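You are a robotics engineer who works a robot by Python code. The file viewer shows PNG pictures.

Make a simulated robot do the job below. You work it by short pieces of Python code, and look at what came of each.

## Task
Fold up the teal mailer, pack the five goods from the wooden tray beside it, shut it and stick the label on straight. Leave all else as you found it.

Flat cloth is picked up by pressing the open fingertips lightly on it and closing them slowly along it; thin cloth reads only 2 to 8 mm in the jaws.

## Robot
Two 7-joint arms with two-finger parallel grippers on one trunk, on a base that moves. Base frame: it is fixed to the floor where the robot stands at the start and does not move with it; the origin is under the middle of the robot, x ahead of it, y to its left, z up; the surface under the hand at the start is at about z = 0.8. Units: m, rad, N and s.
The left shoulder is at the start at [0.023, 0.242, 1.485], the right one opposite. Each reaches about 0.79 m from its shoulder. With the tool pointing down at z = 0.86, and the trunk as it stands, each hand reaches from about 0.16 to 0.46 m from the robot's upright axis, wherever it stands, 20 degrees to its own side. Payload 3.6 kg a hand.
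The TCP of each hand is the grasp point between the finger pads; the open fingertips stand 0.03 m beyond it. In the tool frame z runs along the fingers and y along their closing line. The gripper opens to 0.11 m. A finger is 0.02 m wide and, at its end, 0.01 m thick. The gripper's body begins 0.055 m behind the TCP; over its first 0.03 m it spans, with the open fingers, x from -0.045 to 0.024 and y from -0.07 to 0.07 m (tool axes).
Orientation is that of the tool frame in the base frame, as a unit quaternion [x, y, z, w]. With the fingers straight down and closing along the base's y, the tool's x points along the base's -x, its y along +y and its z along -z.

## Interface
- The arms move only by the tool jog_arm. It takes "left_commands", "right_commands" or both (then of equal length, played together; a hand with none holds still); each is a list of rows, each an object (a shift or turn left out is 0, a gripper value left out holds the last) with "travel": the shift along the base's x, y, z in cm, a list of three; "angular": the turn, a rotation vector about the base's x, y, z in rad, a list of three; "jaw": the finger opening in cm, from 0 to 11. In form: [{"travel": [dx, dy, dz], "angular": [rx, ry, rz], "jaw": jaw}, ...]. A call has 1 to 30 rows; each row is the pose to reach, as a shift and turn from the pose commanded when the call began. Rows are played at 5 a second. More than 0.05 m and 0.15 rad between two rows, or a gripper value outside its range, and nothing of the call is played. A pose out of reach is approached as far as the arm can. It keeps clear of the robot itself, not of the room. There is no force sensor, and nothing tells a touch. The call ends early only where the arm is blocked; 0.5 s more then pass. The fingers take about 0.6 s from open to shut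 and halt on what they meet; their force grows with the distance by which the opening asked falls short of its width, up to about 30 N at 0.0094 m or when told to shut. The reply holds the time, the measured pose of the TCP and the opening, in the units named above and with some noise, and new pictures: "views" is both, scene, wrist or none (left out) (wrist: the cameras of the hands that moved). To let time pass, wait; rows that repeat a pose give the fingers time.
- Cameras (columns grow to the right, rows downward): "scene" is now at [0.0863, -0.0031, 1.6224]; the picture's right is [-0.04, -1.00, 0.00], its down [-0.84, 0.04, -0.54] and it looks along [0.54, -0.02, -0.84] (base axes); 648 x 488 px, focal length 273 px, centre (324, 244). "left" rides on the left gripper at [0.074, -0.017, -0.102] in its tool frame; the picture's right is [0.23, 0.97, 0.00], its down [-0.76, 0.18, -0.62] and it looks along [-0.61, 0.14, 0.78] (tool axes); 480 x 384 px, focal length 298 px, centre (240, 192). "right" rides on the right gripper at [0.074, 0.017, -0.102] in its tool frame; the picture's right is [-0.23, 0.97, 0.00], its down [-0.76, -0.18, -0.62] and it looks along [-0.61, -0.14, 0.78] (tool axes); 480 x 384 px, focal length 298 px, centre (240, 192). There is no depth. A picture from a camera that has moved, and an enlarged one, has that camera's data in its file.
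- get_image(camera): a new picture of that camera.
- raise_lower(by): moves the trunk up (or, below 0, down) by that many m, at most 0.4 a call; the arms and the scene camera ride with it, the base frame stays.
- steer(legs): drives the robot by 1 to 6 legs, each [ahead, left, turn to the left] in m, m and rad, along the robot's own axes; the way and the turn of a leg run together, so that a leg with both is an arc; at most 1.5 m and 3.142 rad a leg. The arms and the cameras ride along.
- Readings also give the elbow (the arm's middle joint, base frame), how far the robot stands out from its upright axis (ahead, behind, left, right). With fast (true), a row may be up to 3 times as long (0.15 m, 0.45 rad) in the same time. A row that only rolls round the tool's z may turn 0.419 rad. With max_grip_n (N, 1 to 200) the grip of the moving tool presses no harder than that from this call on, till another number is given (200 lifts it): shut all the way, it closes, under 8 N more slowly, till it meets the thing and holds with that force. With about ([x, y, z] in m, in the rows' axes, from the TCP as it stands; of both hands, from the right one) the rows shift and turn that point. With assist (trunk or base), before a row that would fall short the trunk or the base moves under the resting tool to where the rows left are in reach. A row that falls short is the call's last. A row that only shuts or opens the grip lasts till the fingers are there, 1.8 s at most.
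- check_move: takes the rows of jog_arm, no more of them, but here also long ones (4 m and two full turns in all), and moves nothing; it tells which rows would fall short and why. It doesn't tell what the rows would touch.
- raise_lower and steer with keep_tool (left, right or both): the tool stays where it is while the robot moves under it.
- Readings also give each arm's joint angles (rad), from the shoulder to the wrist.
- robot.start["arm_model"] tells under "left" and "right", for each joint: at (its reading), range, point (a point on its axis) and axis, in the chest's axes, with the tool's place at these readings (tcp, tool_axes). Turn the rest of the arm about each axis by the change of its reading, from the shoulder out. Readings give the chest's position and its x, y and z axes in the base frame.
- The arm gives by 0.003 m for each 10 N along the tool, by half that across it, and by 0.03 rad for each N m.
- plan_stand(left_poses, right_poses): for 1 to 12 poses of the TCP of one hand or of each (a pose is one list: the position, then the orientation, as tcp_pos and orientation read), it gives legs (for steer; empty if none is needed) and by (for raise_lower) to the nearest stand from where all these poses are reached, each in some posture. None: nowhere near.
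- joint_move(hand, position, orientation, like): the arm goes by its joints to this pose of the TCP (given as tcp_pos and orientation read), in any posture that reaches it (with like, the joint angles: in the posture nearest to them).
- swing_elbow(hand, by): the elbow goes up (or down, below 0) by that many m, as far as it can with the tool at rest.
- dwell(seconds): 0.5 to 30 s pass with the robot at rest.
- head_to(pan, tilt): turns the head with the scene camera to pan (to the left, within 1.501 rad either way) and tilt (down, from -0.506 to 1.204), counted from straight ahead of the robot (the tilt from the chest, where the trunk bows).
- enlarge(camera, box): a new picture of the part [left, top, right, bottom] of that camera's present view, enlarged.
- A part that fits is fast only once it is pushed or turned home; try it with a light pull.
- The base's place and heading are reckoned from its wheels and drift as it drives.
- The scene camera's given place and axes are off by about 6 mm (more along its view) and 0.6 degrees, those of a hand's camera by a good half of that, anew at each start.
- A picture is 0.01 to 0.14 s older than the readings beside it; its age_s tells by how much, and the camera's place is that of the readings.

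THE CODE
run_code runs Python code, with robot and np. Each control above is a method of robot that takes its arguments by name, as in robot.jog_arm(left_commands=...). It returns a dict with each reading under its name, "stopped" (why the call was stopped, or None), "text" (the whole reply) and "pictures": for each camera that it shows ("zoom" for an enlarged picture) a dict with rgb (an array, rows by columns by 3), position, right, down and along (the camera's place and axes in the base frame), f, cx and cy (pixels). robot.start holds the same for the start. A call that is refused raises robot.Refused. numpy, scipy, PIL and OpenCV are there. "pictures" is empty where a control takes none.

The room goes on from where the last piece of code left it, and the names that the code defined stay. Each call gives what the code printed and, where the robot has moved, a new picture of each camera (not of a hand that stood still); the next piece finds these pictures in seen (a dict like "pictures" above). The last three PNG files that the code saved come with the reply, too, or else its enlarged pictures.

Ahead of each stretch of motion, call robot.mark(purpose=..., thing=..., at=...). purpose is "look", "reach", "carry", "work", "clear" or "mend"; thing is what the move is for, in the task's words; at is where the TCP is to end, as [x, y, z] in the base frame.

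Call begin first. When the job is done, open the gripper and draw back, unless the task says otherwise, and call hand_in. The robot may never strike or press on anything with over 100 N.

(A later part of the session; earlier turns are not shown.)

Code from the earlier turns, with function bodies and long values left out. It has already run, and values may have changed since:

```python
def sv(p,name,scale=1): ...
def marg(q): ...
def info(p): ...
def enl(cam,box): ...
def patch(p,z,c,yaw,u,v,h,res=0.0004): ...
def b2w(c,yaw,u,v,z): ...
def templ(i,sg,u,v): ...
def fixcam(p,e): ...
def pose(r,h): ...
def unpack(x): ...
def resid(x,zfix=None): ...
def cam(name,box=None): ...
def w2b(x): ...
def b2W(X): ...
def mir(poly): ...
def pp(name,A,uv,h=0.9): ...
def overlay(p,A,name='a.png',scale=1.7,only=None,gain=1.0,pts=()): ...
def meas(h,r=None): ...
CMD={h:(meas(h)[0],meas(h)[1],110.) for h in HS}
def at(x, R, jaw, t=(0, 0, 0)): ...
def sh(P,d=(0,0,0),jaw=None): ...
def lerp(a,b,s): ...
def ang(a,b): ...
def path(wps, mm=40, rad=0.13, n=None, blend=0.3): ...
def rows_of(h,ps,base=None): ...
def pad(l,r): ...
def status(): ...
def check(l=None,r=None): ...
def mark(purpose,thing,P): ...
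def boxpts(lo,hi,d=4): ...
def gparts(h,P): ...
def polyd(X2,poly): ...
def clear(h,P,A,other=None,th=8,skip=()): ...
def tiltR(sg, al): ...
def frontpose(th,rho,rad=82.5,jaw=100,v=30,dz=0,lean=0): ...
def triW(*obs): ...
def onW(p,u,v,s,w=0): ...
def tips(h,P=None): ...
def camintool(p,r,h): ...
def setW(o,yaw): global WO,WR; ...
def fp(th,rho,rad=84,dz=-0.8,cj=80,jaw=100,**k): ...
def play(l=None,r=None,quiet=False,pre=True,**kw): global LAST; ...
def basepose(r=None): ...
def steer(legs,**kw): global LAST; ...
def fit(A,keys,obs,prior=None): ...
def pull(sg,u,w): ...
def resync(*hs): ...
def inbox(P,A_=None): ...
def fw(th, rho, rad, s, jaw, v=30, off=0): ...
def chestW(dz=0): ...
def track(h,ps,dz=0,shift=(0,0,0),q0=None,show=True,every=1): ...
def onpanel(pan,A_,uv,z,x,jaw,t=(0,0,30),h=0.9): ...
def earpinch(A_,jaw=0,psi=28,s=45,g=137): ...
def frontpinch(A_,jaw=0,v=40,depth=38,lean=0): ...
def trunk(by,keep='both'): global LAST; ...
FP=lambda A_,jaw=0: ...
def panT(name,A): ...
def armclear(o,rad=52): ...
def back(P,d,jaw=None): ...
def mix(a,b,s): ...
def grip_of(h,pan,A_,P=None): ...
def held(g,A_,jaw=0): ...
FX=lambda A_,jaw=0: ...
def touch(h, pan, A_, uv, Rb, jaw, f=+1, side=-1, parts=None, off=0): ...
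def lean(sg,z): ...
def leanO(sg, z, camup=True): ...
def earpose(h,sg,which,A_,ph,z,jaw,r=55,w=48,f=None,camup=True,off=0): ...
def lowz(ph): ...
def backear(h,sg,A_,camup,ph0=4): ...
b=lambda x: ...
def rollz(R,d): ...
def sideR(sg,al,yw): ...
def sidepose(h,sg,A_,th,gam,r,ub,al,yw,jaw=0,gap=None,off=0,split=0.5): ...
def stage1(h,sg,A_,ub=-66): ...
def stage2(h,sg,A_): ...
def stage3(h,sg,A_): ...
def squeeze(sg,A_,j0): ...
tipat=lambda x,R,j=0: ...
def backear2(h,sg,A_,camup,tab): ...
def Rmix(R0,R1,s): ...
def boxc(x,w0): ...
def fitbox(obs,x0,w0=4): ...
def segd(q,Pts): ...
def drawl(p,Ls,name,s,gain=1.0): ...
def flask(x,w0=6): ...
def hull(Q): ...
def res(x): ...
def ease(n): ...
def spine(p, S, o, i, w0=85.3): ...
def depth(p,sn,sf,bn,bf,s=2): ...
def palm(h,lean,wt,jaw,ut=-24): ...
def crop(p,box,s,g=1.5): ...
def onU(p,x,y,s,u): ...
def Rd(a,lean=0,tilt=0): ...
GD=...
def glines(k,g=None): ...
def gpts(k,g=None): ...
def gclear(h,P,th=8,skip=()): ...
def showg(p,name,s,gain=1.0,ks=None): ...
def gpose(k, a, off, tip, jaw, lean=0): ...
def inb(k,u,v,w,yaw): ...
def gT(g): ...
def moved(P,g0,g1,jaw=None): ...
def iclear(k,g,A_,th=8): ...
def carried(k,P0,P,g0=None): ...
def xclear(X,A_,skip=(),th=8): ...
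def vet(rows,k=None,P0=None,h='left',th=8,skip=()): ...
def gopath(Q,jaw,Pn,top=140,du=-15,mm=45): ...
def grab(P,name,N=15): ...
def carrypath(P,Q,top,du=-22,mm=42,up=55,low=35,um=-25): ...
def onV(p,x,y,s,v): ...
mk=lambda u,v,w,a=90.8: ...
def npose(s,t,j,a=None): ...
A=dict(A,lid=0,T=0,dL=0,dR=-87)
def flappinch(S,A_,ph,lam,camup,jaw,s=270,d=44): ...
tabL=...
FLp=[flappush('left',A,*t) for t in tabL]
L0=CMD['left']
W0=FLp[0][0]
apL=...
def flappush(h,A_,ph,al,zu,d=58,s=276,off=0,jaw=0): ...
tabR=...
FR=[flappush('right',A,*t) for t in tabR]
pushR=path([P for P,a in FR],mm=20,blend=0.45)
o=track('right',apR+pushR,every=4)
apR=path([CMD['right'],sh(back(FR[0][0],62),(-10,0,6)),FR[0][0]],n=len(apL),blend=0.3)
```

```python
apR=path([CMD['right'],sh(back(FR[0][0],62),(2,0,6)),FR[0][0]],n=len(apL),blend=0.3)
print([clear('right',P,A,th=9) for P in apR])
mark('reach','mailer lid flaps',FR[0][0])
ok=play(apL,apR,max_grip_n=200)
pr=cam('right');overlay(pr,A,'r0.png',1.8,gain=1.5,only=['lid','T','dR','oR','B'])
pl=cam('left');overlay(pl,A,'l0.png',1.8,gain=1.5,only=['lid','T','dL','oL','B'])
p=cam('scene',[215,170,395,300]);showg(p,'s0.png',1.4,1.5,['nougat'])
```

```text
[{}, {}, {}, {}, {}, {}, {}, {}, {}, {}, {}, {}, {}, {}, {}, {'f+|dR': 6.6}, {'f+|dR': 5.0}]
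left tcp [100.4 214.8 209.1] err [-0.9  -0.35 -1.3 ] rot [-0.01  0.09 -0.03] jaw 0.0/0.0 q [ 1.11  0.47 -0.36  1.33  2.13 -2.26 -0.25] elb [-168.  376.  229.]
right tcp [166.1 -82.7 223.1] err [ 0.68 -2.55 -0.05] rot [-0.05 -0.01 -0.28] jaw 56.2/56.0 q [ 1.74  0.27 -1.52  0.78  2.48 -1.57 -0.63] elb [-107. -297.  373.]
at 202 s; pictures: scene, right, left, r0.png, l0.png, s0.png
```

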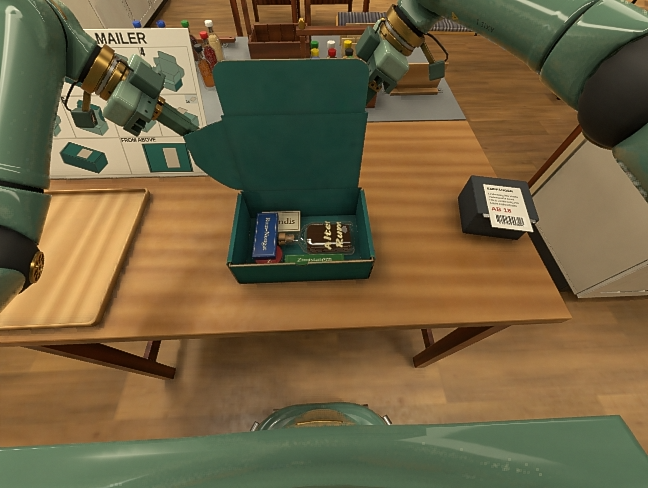

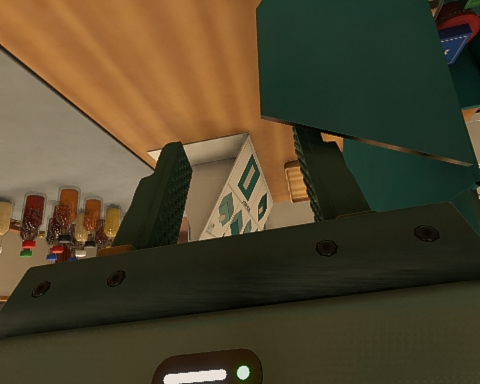

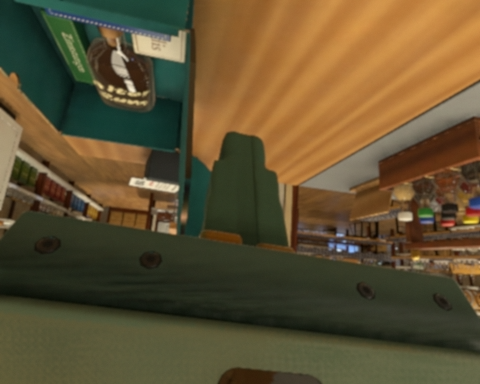

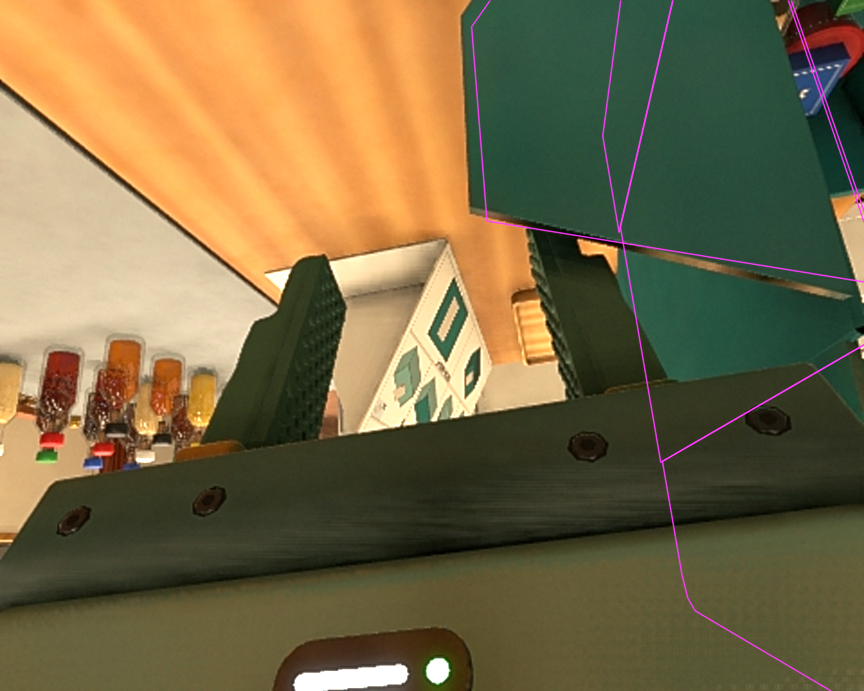

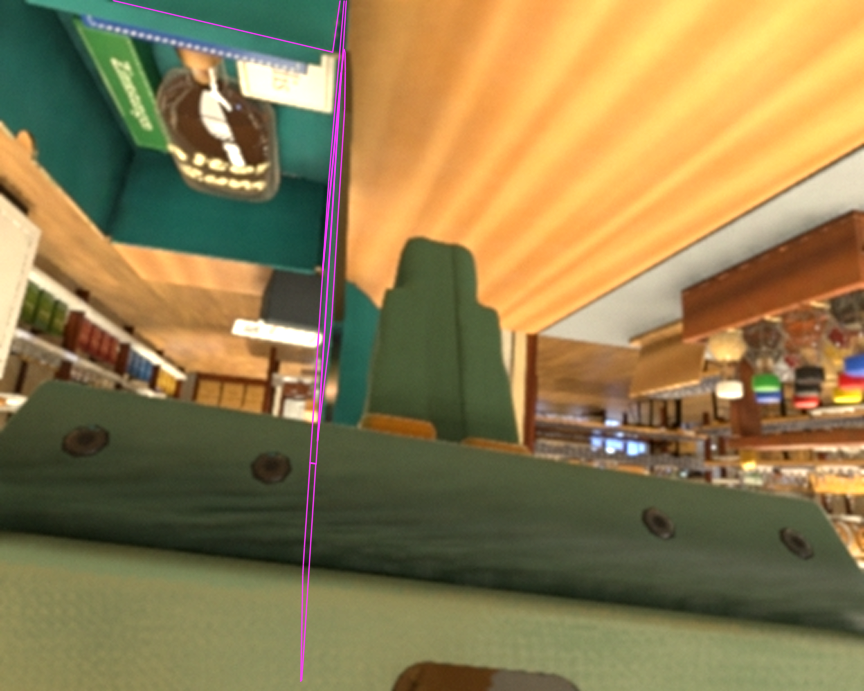

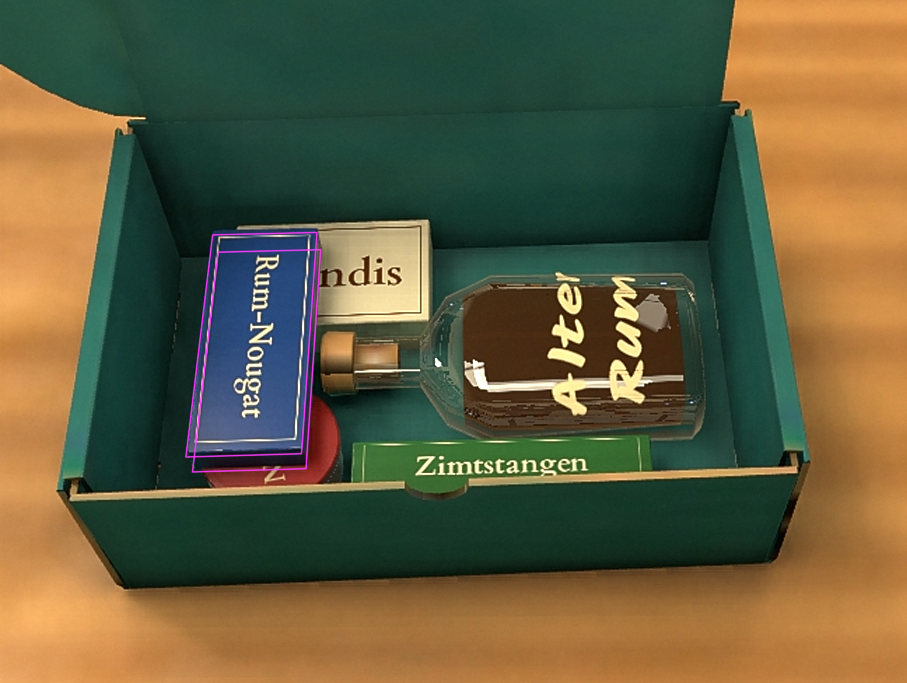

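```python
A=dict(A,B=86)
tabR=tabR[:-1]+((135,38,0.62,58,270,0),)
FR=[flappush('right',A,*t) for t in tabR]
pushR=path([CMD['right']]+[P for P,a in FR[1:]],mm=20,blend=0.45)
mark('work','mailer right lid flap',pushR[-1])
ok=play(None,pushR)
p=cam('scene',[215,50,435,215]);overlay(p,FR[-1][1],'s1.png',1.4,gain=1.6,only=['lid','T','dR','dL'])
if ok:
    out=sh(FR[-4][0],(-8,-30,12));rr=path([CMD['right'],sh(FR[-3][0],(-10,-8,2)),out],mm=25)
    mark('clear','mailer right lid flap',out);ok=play(None,rr)
A=dict(A,dR=90)
pr=cam('right');overlay(pr,A,'r0.png',1.8,gain=1.5,only=['lid','T','dR','oR','B'])
p=cam('scene',[215,50,435,215]);overlay(p,A,'s0.png',1.4,gain=1.6,only=['lid','T','dR','dL'])
```

```text
left tcp [100.5 214.7 209.1] err [-0.79 -0.43 -1.3 ] rot [-0.01  0.09 -0.03] jaw 0.0/0.0 q [ 1.11  0.47 -0.36  1.33  2.13 -2.26 -0.24] elb [-168.  376.  229.]
right tcp [ 11.7 -76.5 212.4] err [ 0.74 -2.2   0.51] rot [ 0.15 -0.18 -0.68] jaw 0.4/0.0 q [ 1.6   0.82 -1.52  2.18  1.2  -1.07  0.48] elb [-182. -451.  339.]
left tcp [100.4 214.9 209.1] err [-0.93 -0.26 -1.3 ] rot [-0.01  0.09 -0.03] jaw 0.0/0.0 q [ 1.11  0.47 -0.36  1.33  2.13 -2.26 -0.24] elb [-168.  376.  229.]
right tcp [   1.1 -159.   226.7] err [ 1.09 -2.08 -0.08] rot [ 0.13  0.12 -0.38] jaw 0.4/0.0 q [ 1.67  1.06 -1.5   2.08  1.86 -1.02 -0.16] elb [-237. -500.  365.]
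at 207 s; pictures: scene, right, s1.png, r0.png, s0.png
```

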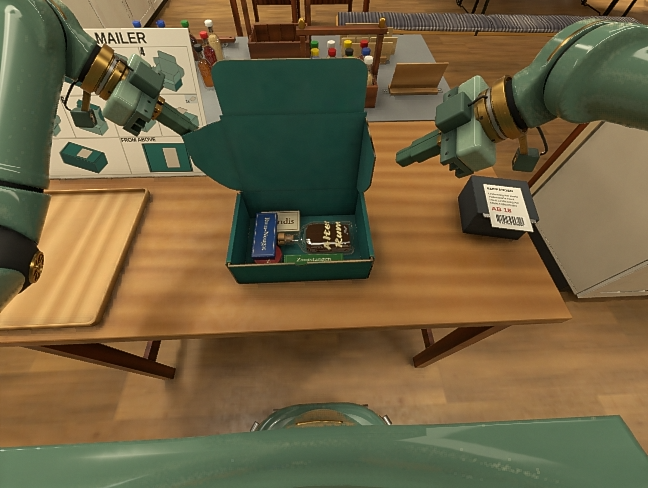

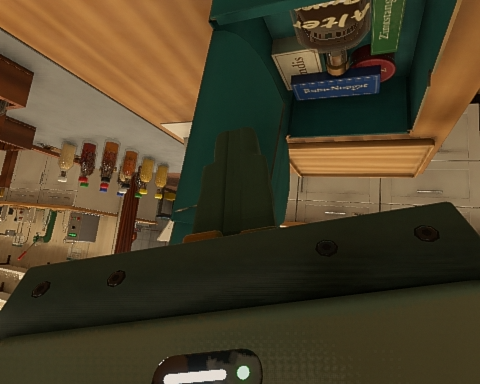

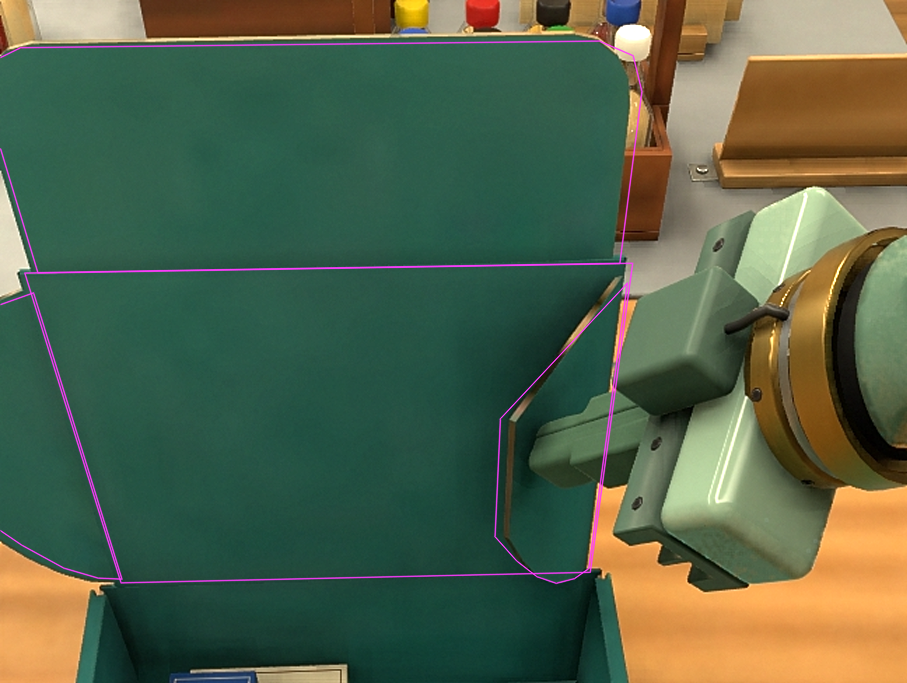

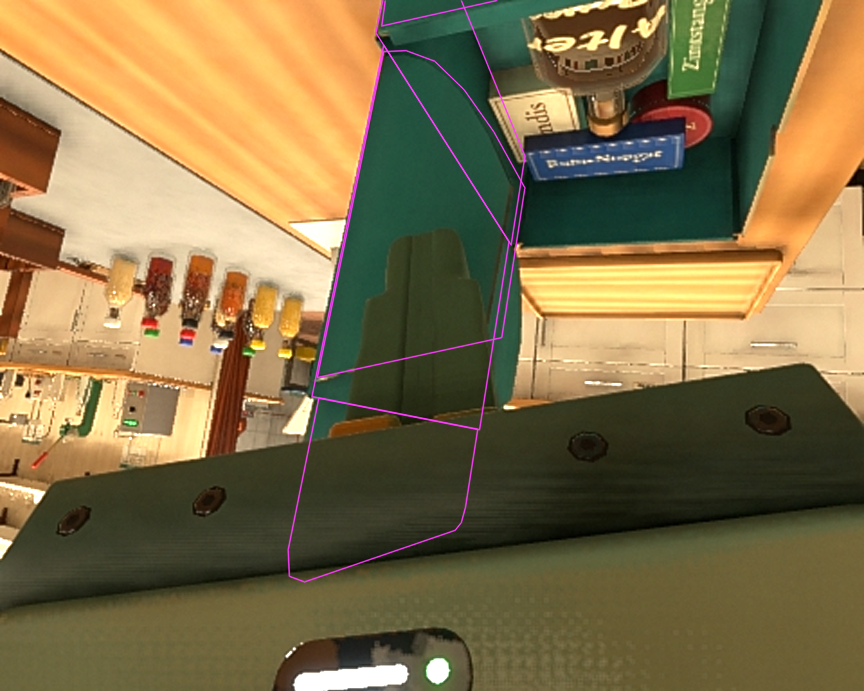

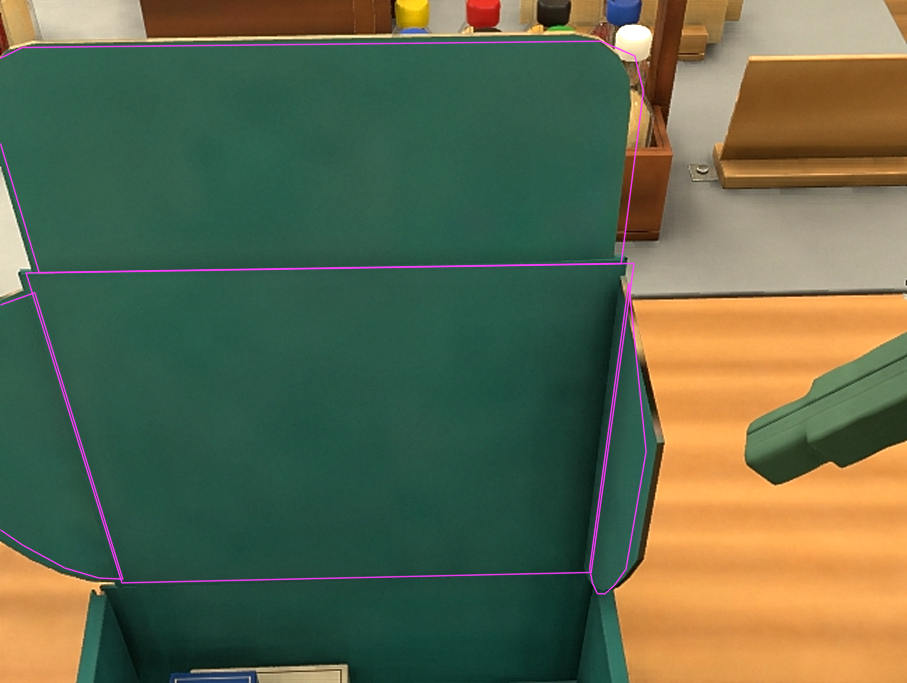

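```python
A=dict(A,v=25.5)
F2=[flappush('right',A,*t) for t in ((85,38,0.36,58,270,0),(105,38,0.46,58,270,0),(124,38,0.56,58,270,0),(141,38,0.68,58,270,0))]
print([clear('right',P,a,th=10) for P,a in F2])
def tuckpinch(A_,jaw,camout,r=53,dep=17,lam=0):
    l=np.radians(lam);x=np.array([np.cos(l),np.sin(l),0])*(1 if camout else -1)
    return onpanel('T',A_,(324+r,-112.5+dep),[-np.sin(l),np.cos(l),0],x,jaw)
A6=dict(A,dR=90,dL=90)
seq=[dict(A6,B=B_,lid=al,T=T_) for B_,al,T_ in ((86,0,0),(88,0,15),(89,2,32),(89,6,50),(89,13,66),(89,22,80),(89,32,90),(89,42,95),(89,48,96))]
for camout in (True,False):
    Ps=[tuckpinch(a,0,camout) for a in seq]
    print(camout,[(a['T'],clear('right',P,a,th=8,skip=('T',))) for P,a in zip(Ps,seq)])
    ap=path([F2[0][0],back(Ps[0],50),Ps[0]],mm=40);rows=path(Ps,mm=30)
    o=track('right',ap+rows,every=6);print(len(ap),len(rows),min(armclear(o),key=lambda s:int(s.split()[1])))
```

```text
[{'f+|dR': 0.4, 'f-|dR': 3.3}, {'f+|dR': 0.4, 'f-|dR': 0.6}, {'f+|dR': 2.6, 'f-|dR': 0.4}, {'f+|dR': 4.4, 'f-|dR': 0.4}]
True [(0, {}), (15, {}), (32, {}), (50, {}), (66, {}), (80, {}), (90, {'f-|dR': 4.5}), (95, {'f-|dR': 0.8}), (96, {'f-|dR': 0.3})]
0 e0.0 [ 1.57  0.98 -1.44  2.1   1.62 -0.98 -0.12] elb [-217. -483.  343.] wr [ -64. -238.  353.] d 350
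6 e0.0 [ 1.28  1.05 -1.2   2.15  1.24 -0.66 -0.83] elb [-249. -498.  302.] wr [ -80. -264.  322.] d 338
12 e0.0 [ 0.75  0.84 -0.56  1.97  1.83 -0.67 -2.36] elb [-272. -463.  202.] wr [ -47. -301.  286.] d 381
18 e0.0 [ 0.82 -0.11  0.41  1.61  2.15 -2.24 -2.8 ] elb [-202. -218.  141.] wr [  26. -332.  278.] d 459
24 e0.0 [ 1.01 -0.29  0.56  1.43  2.41 -2.82 -3.  ] elb [-169. -167.  189.] wr [  70. -291.  295.] d 492
25 e10.0 [ 0.97 -0.29  0.54  1.52  2.5  -2.86 -3.  ] elb [-177. -165.  180.] wr [  54. -293.  300.] d 476
26 e28.5 [ 0.92 -0.28  0.49  1.63  2.56 -2.86 -3.  ] elb [-185. -169.  169.] wr [  34. -296.  310.] d 455
27 e48.4 [ 0.89 -0.26  0.45  1.73  2.62 -2.86 -3.  ] elb [-192. -173.  161.] wr [  14. -298.  321.] d 435
28 e69.0 [ 0.86 -0.24  0.42  1.82  2.67 -2.86 -3.  ] elb [-197. -177.  154.] wr [  -6. -301.  332.] d 414
29 e90.9 [ 0.83 -0.23  0.4   1.91  2.72 -2.86 -3.  ] elb [-201. -181.  148.] wr [ -26. -303.  343.] d 394
30 e113.1 [ 0.82 -0.21  0.38  2.    2.76 -2.86 -3.  ] elb [-205. -186.  144.] wr [ -46. -304.  355.] d 374
31 e135.4 [ 0.81 -0.19  0.36  2.09  2.8  -2.86 -3.  ] elb [-207. -191.  141.] wr [ -67. -305.  367.] d 353
32 e157.9 [ 0.8  -0.17  0.35  2.17  2.83 -2.86 -3.  ] elb [-208. -196.  139.] wr [ -89. -305.  379.] d 331
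33 e180.2 [ 0.8  -0.16  0.33  2.26  2.86 -2.86 -3.  ] elb [-208. -201.  138.] wr [-113. -304.  391.] d 308
34 e202.0 [ 0.8  -0.14  0.31  2.36  2.86 -2.86 -3.  ] elb [-206. -204.  139.] wr [-138. -298.  404.] d 283
35 e223.8 [ 0.81 -0.13  0.28  2.46  2.86 -2.86 -3.  ] elb [-204. -209.  141.] wr [-166. -290.  416.] d 257
36 e245.3 [ 0.82 -0.11  0.25  2.51  2.86 -2.86 -3.  ] elb [-201. -213.  143.] wr [-181. -284.  423.] d 242
37 e269.6 [ 0.83 -0.1   0.23  2.51  2.86 -2.86 -3.  ] elb [-199. -216.  144.] wr [-181. -281.  426.] d 242
38 e297.3 [ 0.83 -0.09  0.21  2.51  2.86 -2.86 -3.  ] elb [-197. -220.  145.] wr [-182. -278.  428.] d 242
39 e327.3 [ 0.84 -0.07  0.19  2.51  2.86 -2.86 -3.  ] elb [-196. -224.  146.] wr [-182. -275.  431.] d 242
40 e358.9 [ 0.84 -0.05  0.16  2.51  2.86 -2.86 -3.  ] elb [-194. -229.  148.] wr [-182. -272.  434.] d 242
41 e392.6 [ 0.85 -0.03  0.14  2.51  2.86 -2.86 -3.  ] elb [-193. -235.  148.] wr [-182. -269.  436.] d 242
42 e395.9 [ 1.28  0.02 -0.19  2.51  2.86 -2.86 -3.  ] elb [-120. -242.  261.] wr [-231. -202.  525.] d 242
43 e3.5 [ 1.84  0.79 -2.53  1.9  -2.03 -1.06 -1.91] elb [-181. -450.  372.] wr [ -87. -289.  150.] d 397
24 20 label 39
False [(0, {}), (15, {}), (32, {}), (50, {}), (66, {}), (80, {}), (90, {'f+|dR': 4.5}), (95, {'f+|dR': 0.8}), (96, {'f+|dR': 0.3})]
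0 e0.0 [ 1.53  0.98 -1.39  2.    1.88 -0.95 -0.24] elb [-219. -484.  338.] wr [ -40. -257.  354.] d 374
6 e0.0 [ 0.91  0.3  -0.06  1.41  2.41 -1.92 -0.33] elb [-190. -331.  172.] wr [  68. -338.  304.] d 496
12 e0.0 [ 0.8   0.2  -0.06  1.58  2.34 -1.82 -0.81] elb [-209. -301.  142.] wr [  40. -291.  290.] d 463
18 e0.0 [ 0.6   0.25 -0.06  1.8   2.33 -1.74 -1.6 ] elb [-260. -316.  109.] wr [ -14. -290.  259.] d 418
24 e0.0 [ 0.38  0.12  0.07  1.91  2.33 -1.94 -2.36] elb [-319. -279.   75.] wr [ -60. -290.  204.] d 395
28 e0.0 [ 0.26 -0.1   0.24  1.9   2.39 -2.3  -2.81] elb [-354. -215.   65.] wr [ -87. -289.  150.] d 397
9 20 label 39
at 207 s; pictures: none, as the robot has not moved
```

```python
TP=lambda a,j: tuckpinch(a,j,False,r=57,dep=17,lam=8)
seq=[dict(A6,B=B_,lid=al,T=T_) for B_,al,T_ in ((86,0,0),(88,0,15),(89,2,32),(89,6,50),(89,13,66),(89,22,80),(89,32,90),(89,42,94),(89,48,95))]
print([(a['T'],clear('right',TP(a,2),a,th=8,skip=('T',))) for a in seq[-3:]])
P0=TP(seq[0],32)
r1=path([CMD['right']]+[P for P,a in F2],mm=20,blend=0.45)
r2=path([F2[-1][0],sh(F2[1][0],(-8,-10,4)),(np.array([25,-165,250.]),Rmix(F2[0][0][1],P0[1],0.35),10.),back(P0,55),back(P0,28)],mm=32,rad=0.145,blend=0.4)
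for P in r2: 
    d=clear('right',P,dict(A,dR=92),th=8)
    if d: print(P[0].round(),d)
check(None,r1+r2)
check(None,[F2[0][0],back(P0,55)]+path([TP(a,0) for a in seq],mm=30))
```

```text
[(90, {'f+|dR': 6.0}), (94, {'f+|dR': 2.8}), (95, {'f+|dR': 2.1})]
[  2. -96. 215.] {'f+|dR': -0.7, 'f-|dR': -0.7}
[   1. -121.  224.] {'f+|dR': 2.6, 'f-|dR': 5.2}
check 14 rows: every row is in reach
check 22 rows: every row is in reach
at 207 s; pictures: scene
```

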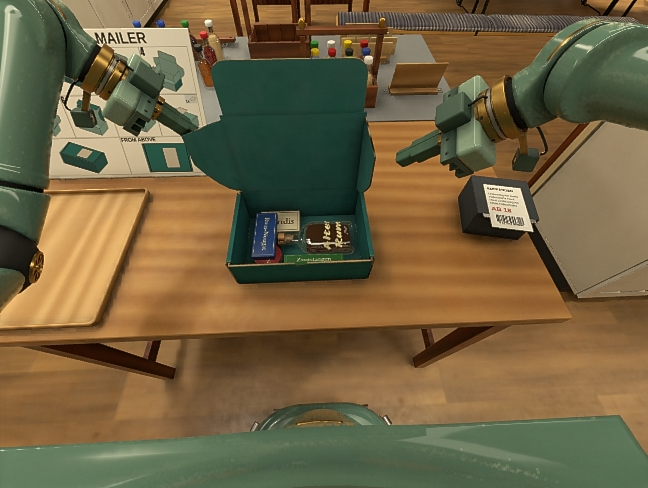

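```python
mark('mend','mailer right lid flap',r1[-1]);ok=play(None,r1,quiet=True)
if ok:
    mark('reach','mailer tuck flap',P0);ok=play(None,r2)
A=dict(A,dR=90)
pr=cam('right');overlay(pr,A,'r0.png',1.8,gain=1.5,only=['lid','T','dR','oR','B'])
p=cam('scene',[215,50,435,215]);overlay(p,A,'s0.png',1.4,gain=1.6,only=['lid','T','dR','dL'])
```

```text
left tcp [100.6 215.  208.9] err [-0.75 -0.12 -1.5 ] rot [-0.01  0.09 -0.03] jaw 0.0/0.0 q [ 1.11  0.47 -0.36  1.33  2.13 -2.26 -0.25] elb [-166.  375.  231.]
right tcp [  83.4 -130.   305.8] err [ 0.8  -1.7  -1.42] rot [0.18 0.24 0.03] jaw 31.9/32.0 q [ 1.23  0.68 -0.83  1.35  2.78 -1.4  -0.73] elb [-181. -419.  264.]
at 211 s; pictures: scene, right, r0.png, s0.png
```

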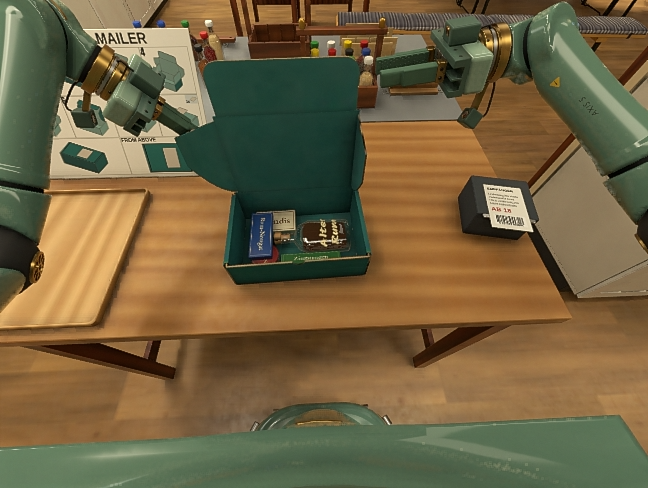

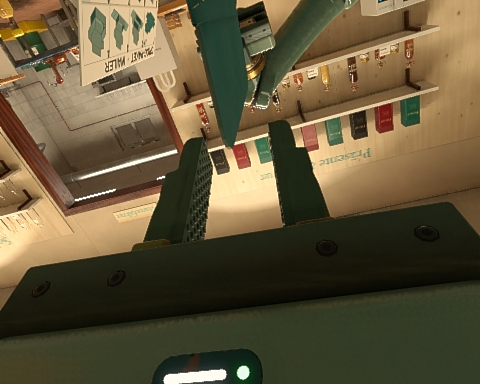

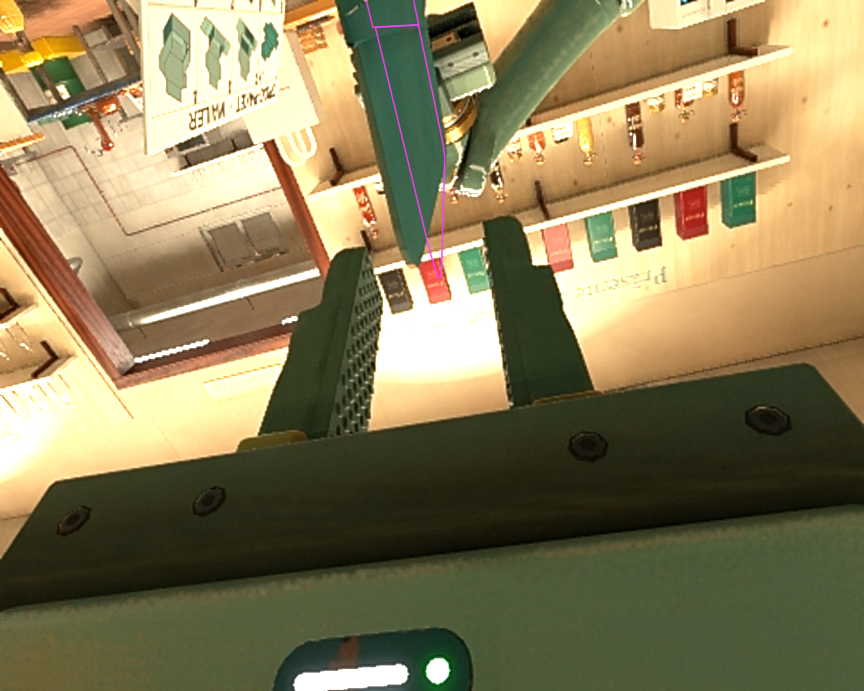

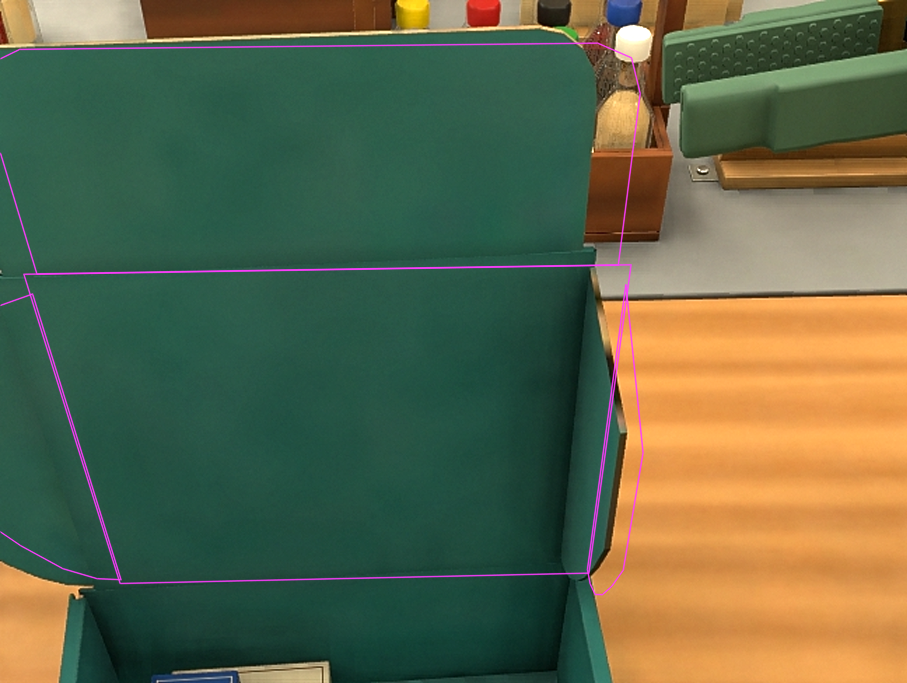

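```python
SA=cam('scene',[200,50,400,300]);sv(crop(SA,(0,0,648,488),2,1.5),'a.png')
SB=cam('scene',[210,175,385,295]);sv(crop(SB,(0,0,648,488),1.8,1.6),'b.png')
pl=cam('left');overlay(pl,A,'l0.png',1.8,gain=1.5,only=['lid','T','dL','oL','B'])
```

```text
at 211 s; pictures: a.png, b.png, l0.png
```

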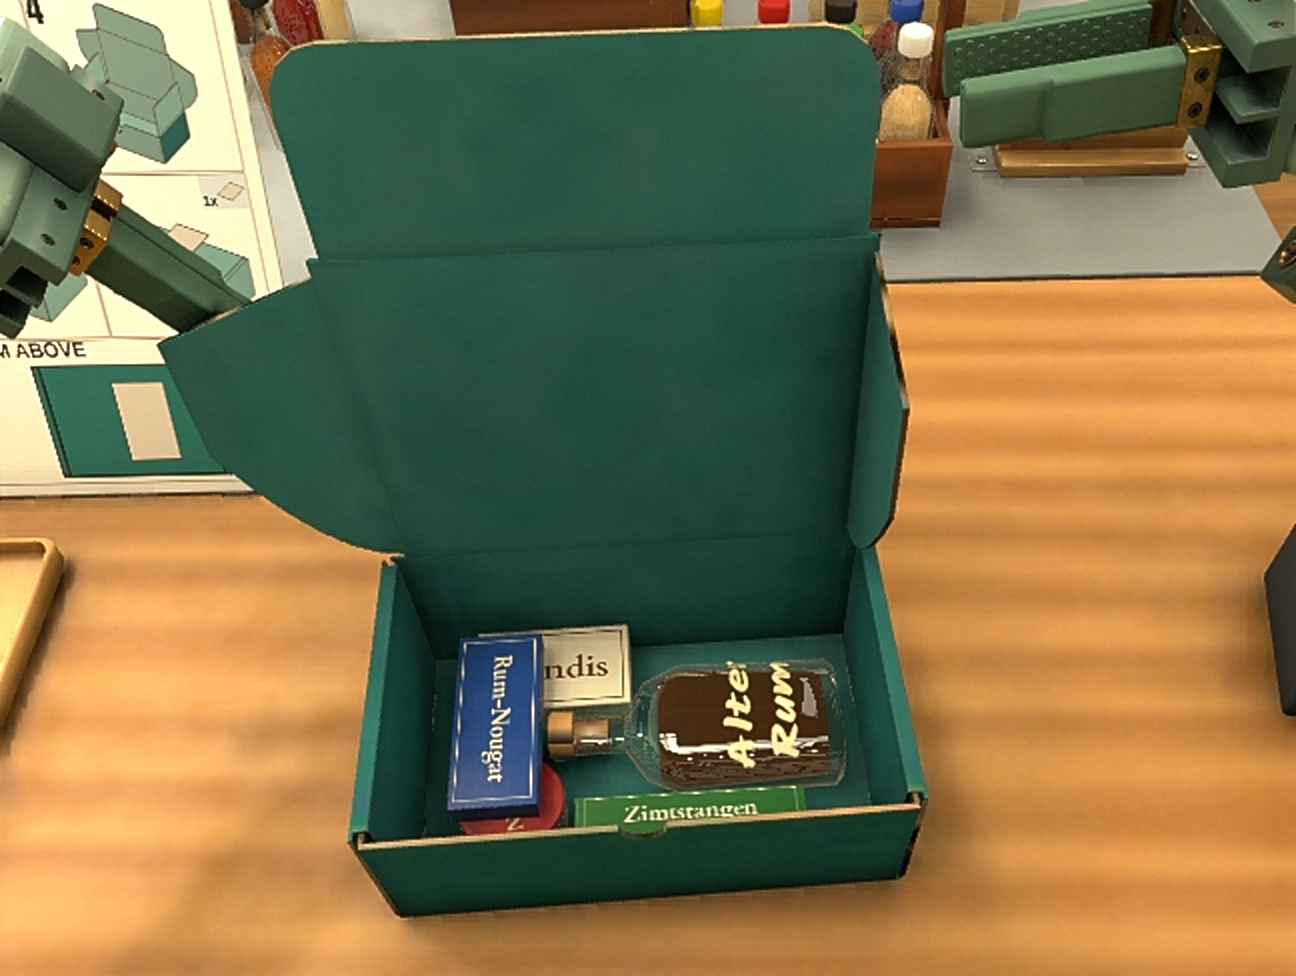

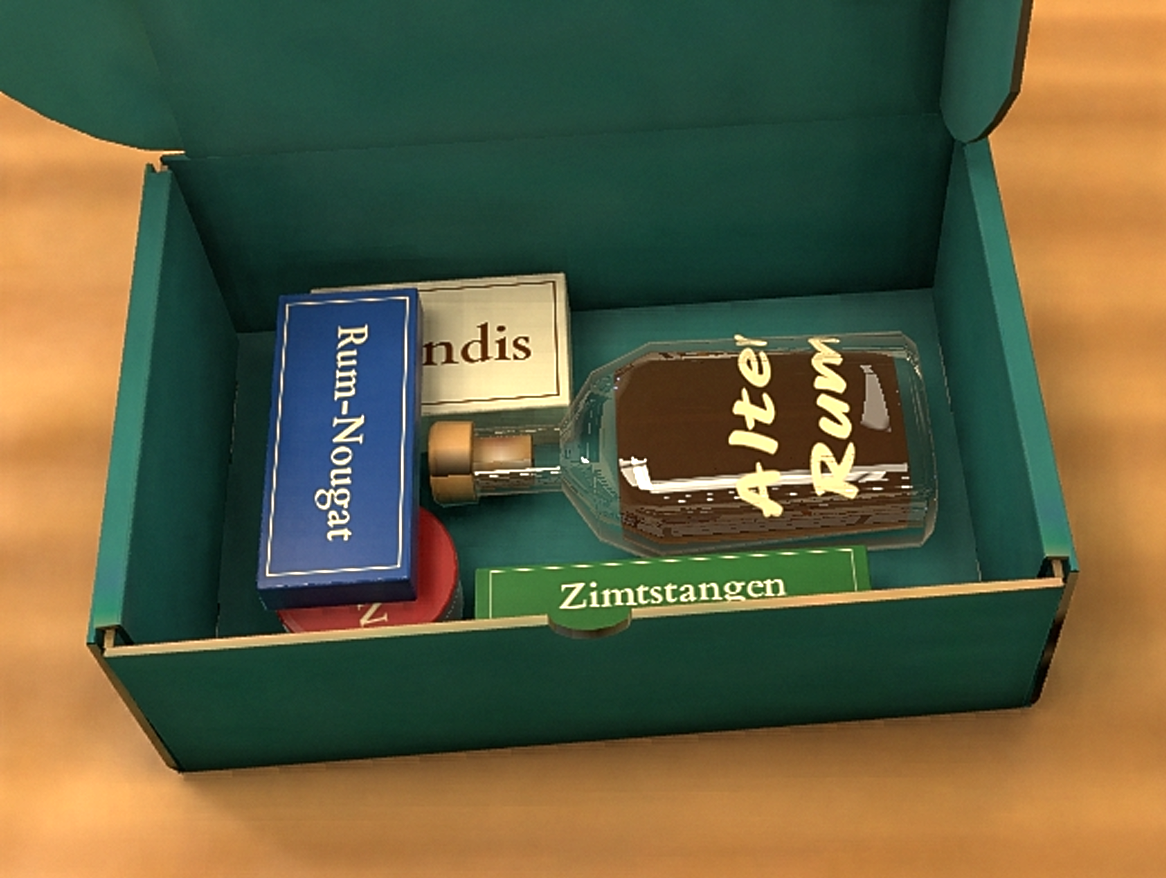

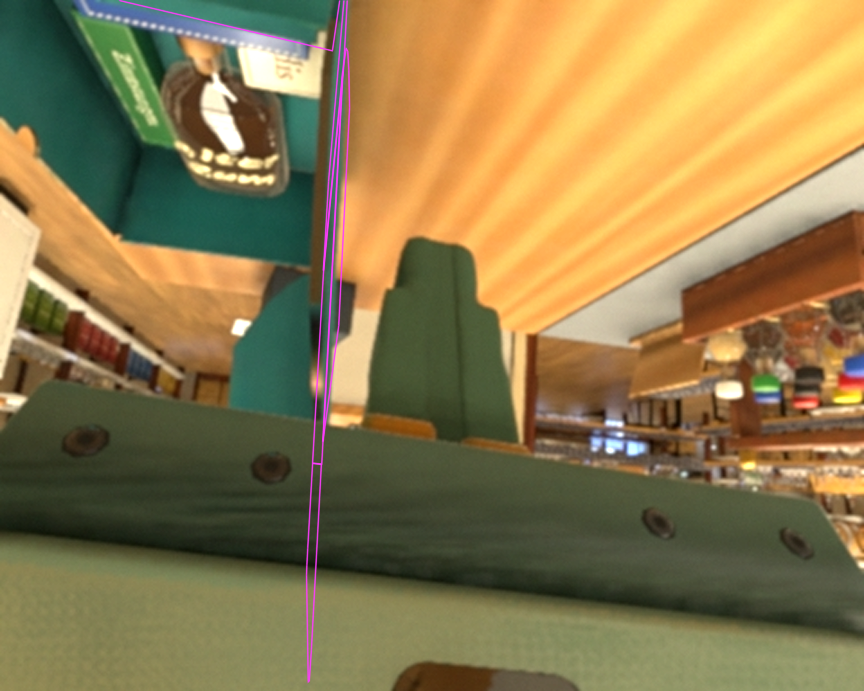

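```python
A_old=dict(A,v=24.3)
obsA=[(SB,107,654,1.8,'F',(-164.5,125)),(SB,1062,582,1.8,'F',(-164.5,-125)),(SB,163,158,1.8,'B',(164.5,125)),(SB,90,645,1.8,'oL',(-83,211.4)),(SB,1074,567,1.8,'oR',(-83,-211.4)),(SB,177,768,1.8,'oL',(-83,128.5)),(SB,1035,702,1.8,'oR',(-83,-128.5)),
(SA,308,261,2,'lid',(324,117.5)),(SA,879,235,2,'lid',(324,-117.5)),(SA,159,344,2,'dL',(292,191)),(SA,906,409,2,'dR',(292,-191)),(SA,892,520,2,'dR',(234,-191))]
A=fit(A,['u','v','yaw','B','F','lid','dR','dL'],obsA)
def regoods(A0,A1):
    R0_,t0=panT('base',A0);R1_,t1=panT('base',A1)
    for k,g in GD.items(): g['c']=list(R1_@R0_.T@(np.array(g['c'])-t0)+t1);g['yaw']+=A1['yaw']-A0['yaw']
regoods(A_old,A)
overlay(SA,A,'a.png',2,gain=1.4,only=['lid','T','dR','dL','F','B']);overlay(pr,A,'r0.png',1.5,gain=1.5,only=['lid','T']);overlay(pl,A,'l0.png',1.5,gain=1.5,only=['lid','T','dL','dR','oL','B'])
```

```text
{'u': -13.9, 'v': 32.8, 'yaw': 2.5, 'B': 87.6, 'F': 86.2, 'lid': -2.2, 'dR': 87.4, 'dL': 0.2} res mm [-0.4 -0.2  0.6  0.1  0.1 -0.1  1.4 -1.4 -0.3  0.3  0.9  0.8 -1.1  0.8 -0.3  0.3  0.7  0.1 -1.4 -0.6  0.4 -0.6 -0.5  0.2]
at 211 s; pictures: a.png, r0.png, l0.png
```

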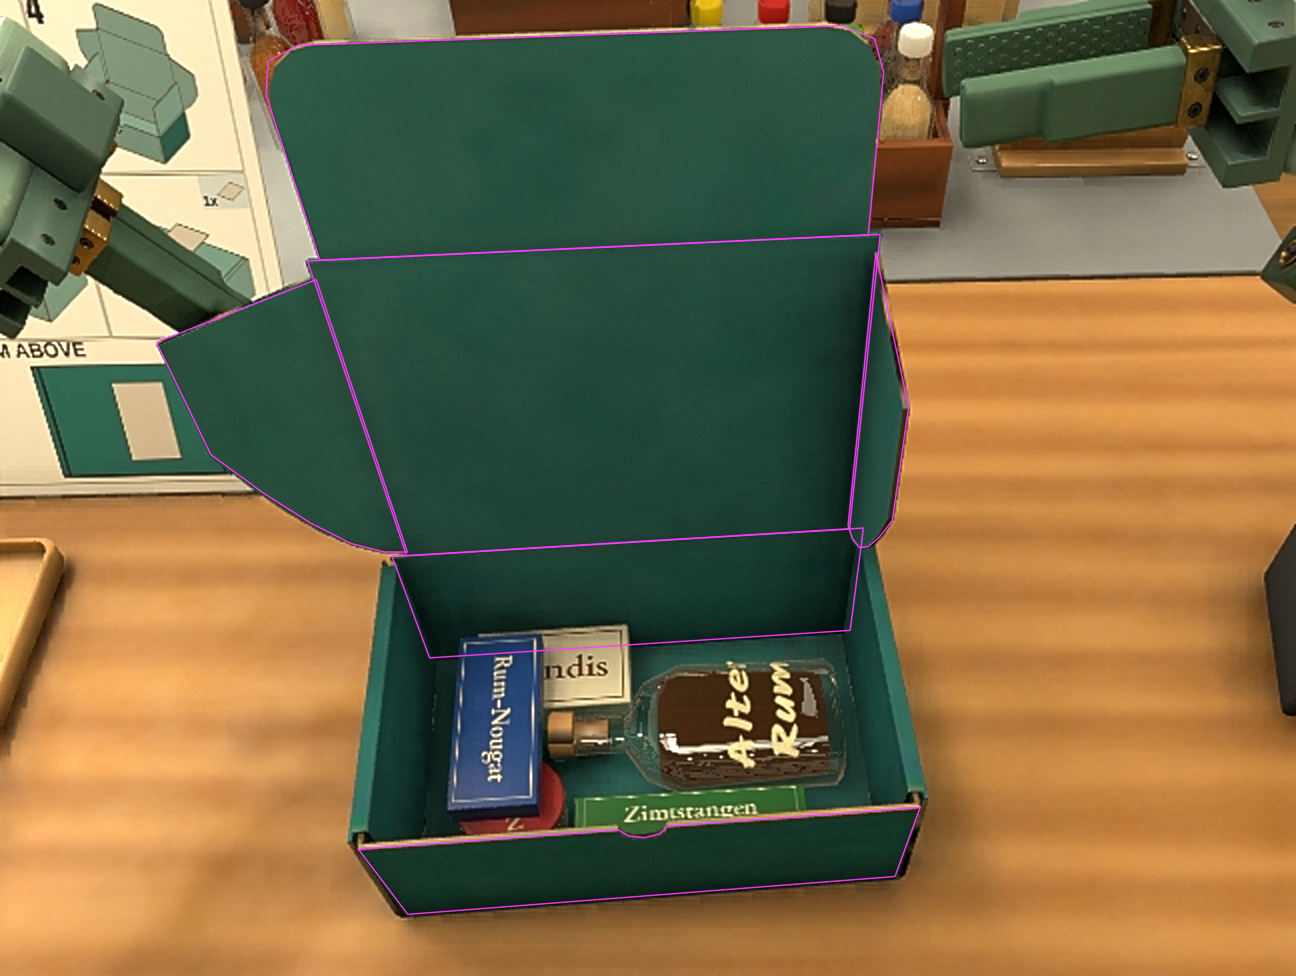

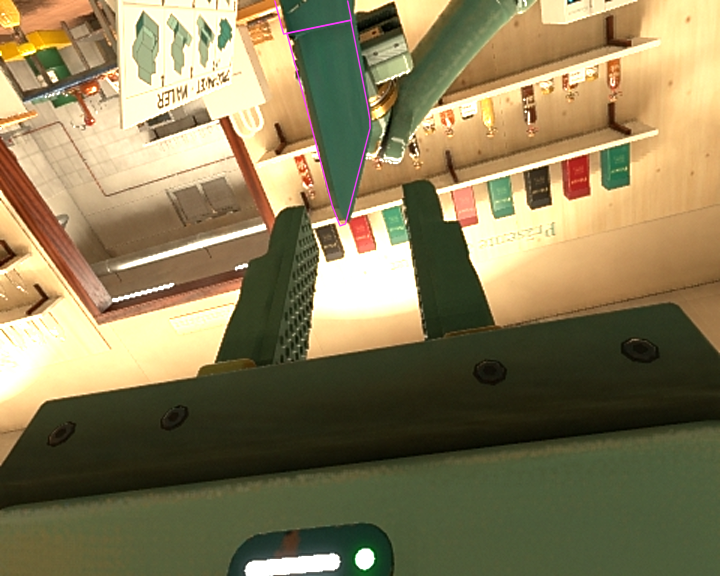

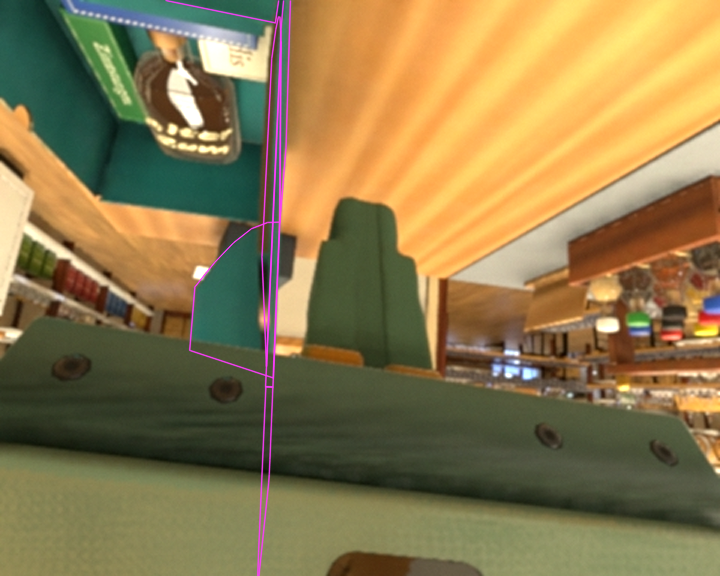

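```python
def lflap(A_,ph,phR,jaw,d=48,lam=45):
    Pp,a0=flappinch('L',A_,phR,lam,False,0,272,d)
    a=dict(A_,dL=ph)
    if jaw==0 and ph==phR: return Pp,a
    Rb=panT('base',A_)[0].T@Pp[1];n=panT('dL',a)[0][:,2];f=-1 if Pp[1][:,1]@n>0 else 1
    return touch('left','dL',a,(272,116.5+d),Rb,jaw,f),a
LA=[lflap(A,ph,ph,0) for ph in range(0,97,12)]
LB=[lflap(A,*t) for t in ((102,101,14),(112,106,28),(125,110,40),(138,113,46))]
P0=TP(A,32)
for P,a in LA[::4]+LB: print(a['dL'],P[0].round(),P[2],clear('left',P,a,TP(A,0),th=10))
Pp=sh(LA[0][0],(0,0,0),28)
apL=path([CMD['left'],back(sh(CMD['left'],(0,0,0),6),50),back(Pp,55),Pp],mm=25,blend=0.35)
for P in apL: print(P[0].round(),round(P[2]),clear('left',P,A,th=6))
apR=path([CMD['right'],back(P0,22),P0],n=len(apL));print([clear('right',P,A,th=6) for P in apR])
rA=path([P for P,a in LA],mm=15,rad=0.13,blend=0.45);rB=path([LA[-1][0]]+[P for P,a in LB],mm=12,rad=0.12,blend=0.45)
o=track('left',apL+rA+rB,every=5);print(len(rA),len(rB));check(apL+rA+rB,apR)
```

```text
0 [ 74. 223. 212.] 0.0 {'f+|dL': -0.9, 'f-|dL': -0.9}
48 [ 23. 197. 216.] 0.0 {'f+|dL': -0.9, 'f-|dL': -0.9}
96 [  8. 143. 217.] 0.0 {'f+|dL': -0.9, 'f-|dL': -0.9}
102 [ 11. 131. 217.] 14.0 {'f+|dL': 0.4}
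112 [ 16. 115. 217.] 28.0 {'f+|dL': 0.4}
125 [ 24.  99. 216.] 40.0 {'f+|dL': 0.4}
138 [ 32.  88. 215.] 46.0 {'f-|lid': 7.4, 'f+|dL': 0.4}
[100. 230. 229.] 3 {}
[ 97. 244. 246.] 7 {}
[ 85. 255. 250.] 19 {}
[ 75. 255. 244.] 28 {}
[ 74. 239. 228.] 28 {}
[ 74. 223. 212.] 28 {}
[{}, {}, {}, {}, {}, {}]
0 e0.0 [ 1.24  0.64 -0.63  1.32  2.24 -2.03 -0.36] elb [-174.  415.  269.] wr [ 85. 346. 378.] d 510
5 e0.0 [ 1.16  0.68 -0.65  1.34  2.39 -1.99 -0.33] elb [-188.  426.  256.] wr [ 79. 357. 345.] d 506
10 e0.0 [ 0.98  0.92 -0.65  1.98  1.81 -1.47  0.36] elb [-251.  481.  251.] wr [-41. 311. 355.] d 379
15 e0.0 [ 1.28  0.87 -1.09  2.27  1.37 -1.76  1.58] elb [-209.  463.  287.] wr [-109.  202.  361.] d 308
20 e0.0 [ 1.91  0.51 -1.79  2.11  1.61 -1.98  2.55] elb [-131.  370.  415.] wr [-105.   87.  361.] d 347
24 e0.0 [ 2.05  0.27 -1.96  1.89  1.75 -1.89  2.69] elb [-118.  299.  458.] wr [-78.  30. 359.] d 398
13 6
check 25 rows: every row is in reach
at 211 s; pictures: scene
```

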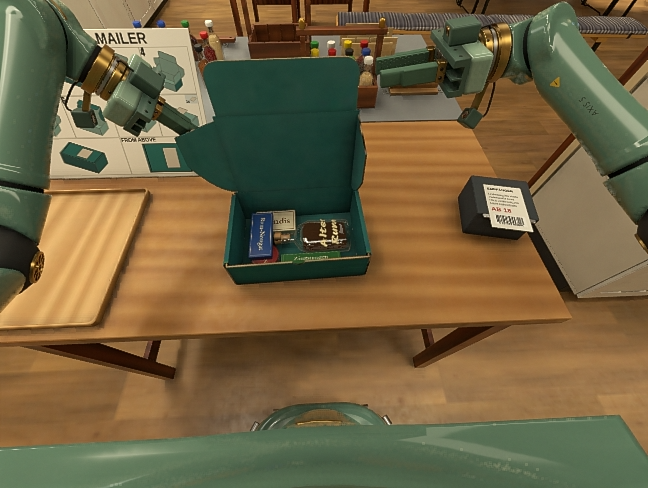

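```python
mark('reach','mailer left lid flap and tuck flap',Pp)
ok=play(apL+[sh(Pp,(0,0,0),0)],apR+[sh(P0,(0,0,0),0)],max_grip_n=200)
pl=cam('left');overlay(pl,A,'l0.png',1.5,gain=1.5,only=['lid','T','dL','dR','oL','B'])
p=cam('scene',[170,40,420,300]);overlay(p,A,'s0.png',1.7,gain=1.4,only=['lid','T','dR','dL','F','B'])
```

```text
left tcp [ 73.  221.3 211.3] err [-0.67 -1.26 -0.33] rot [-0.18  0.12 -0.03] jaw 2.1/0.0 q [ 1.07  0.53 -0.36  1.34  2.35 -2.28 -0.15] elb [-179.  391.  223.]
right tcp [ 94.4 -89.3 302.4] err [-0.2  -1.53 -0.89] rot [ 0.05  0.33 -0.18] jaw 1.9/0.0 q [ 1.2   0.48 -0.68  1.24  2.64 -1.52 -0.62] elb [-158. -371.  247.]
at 213 s; pictures: scene, right, left, l0.png, s0.png
```

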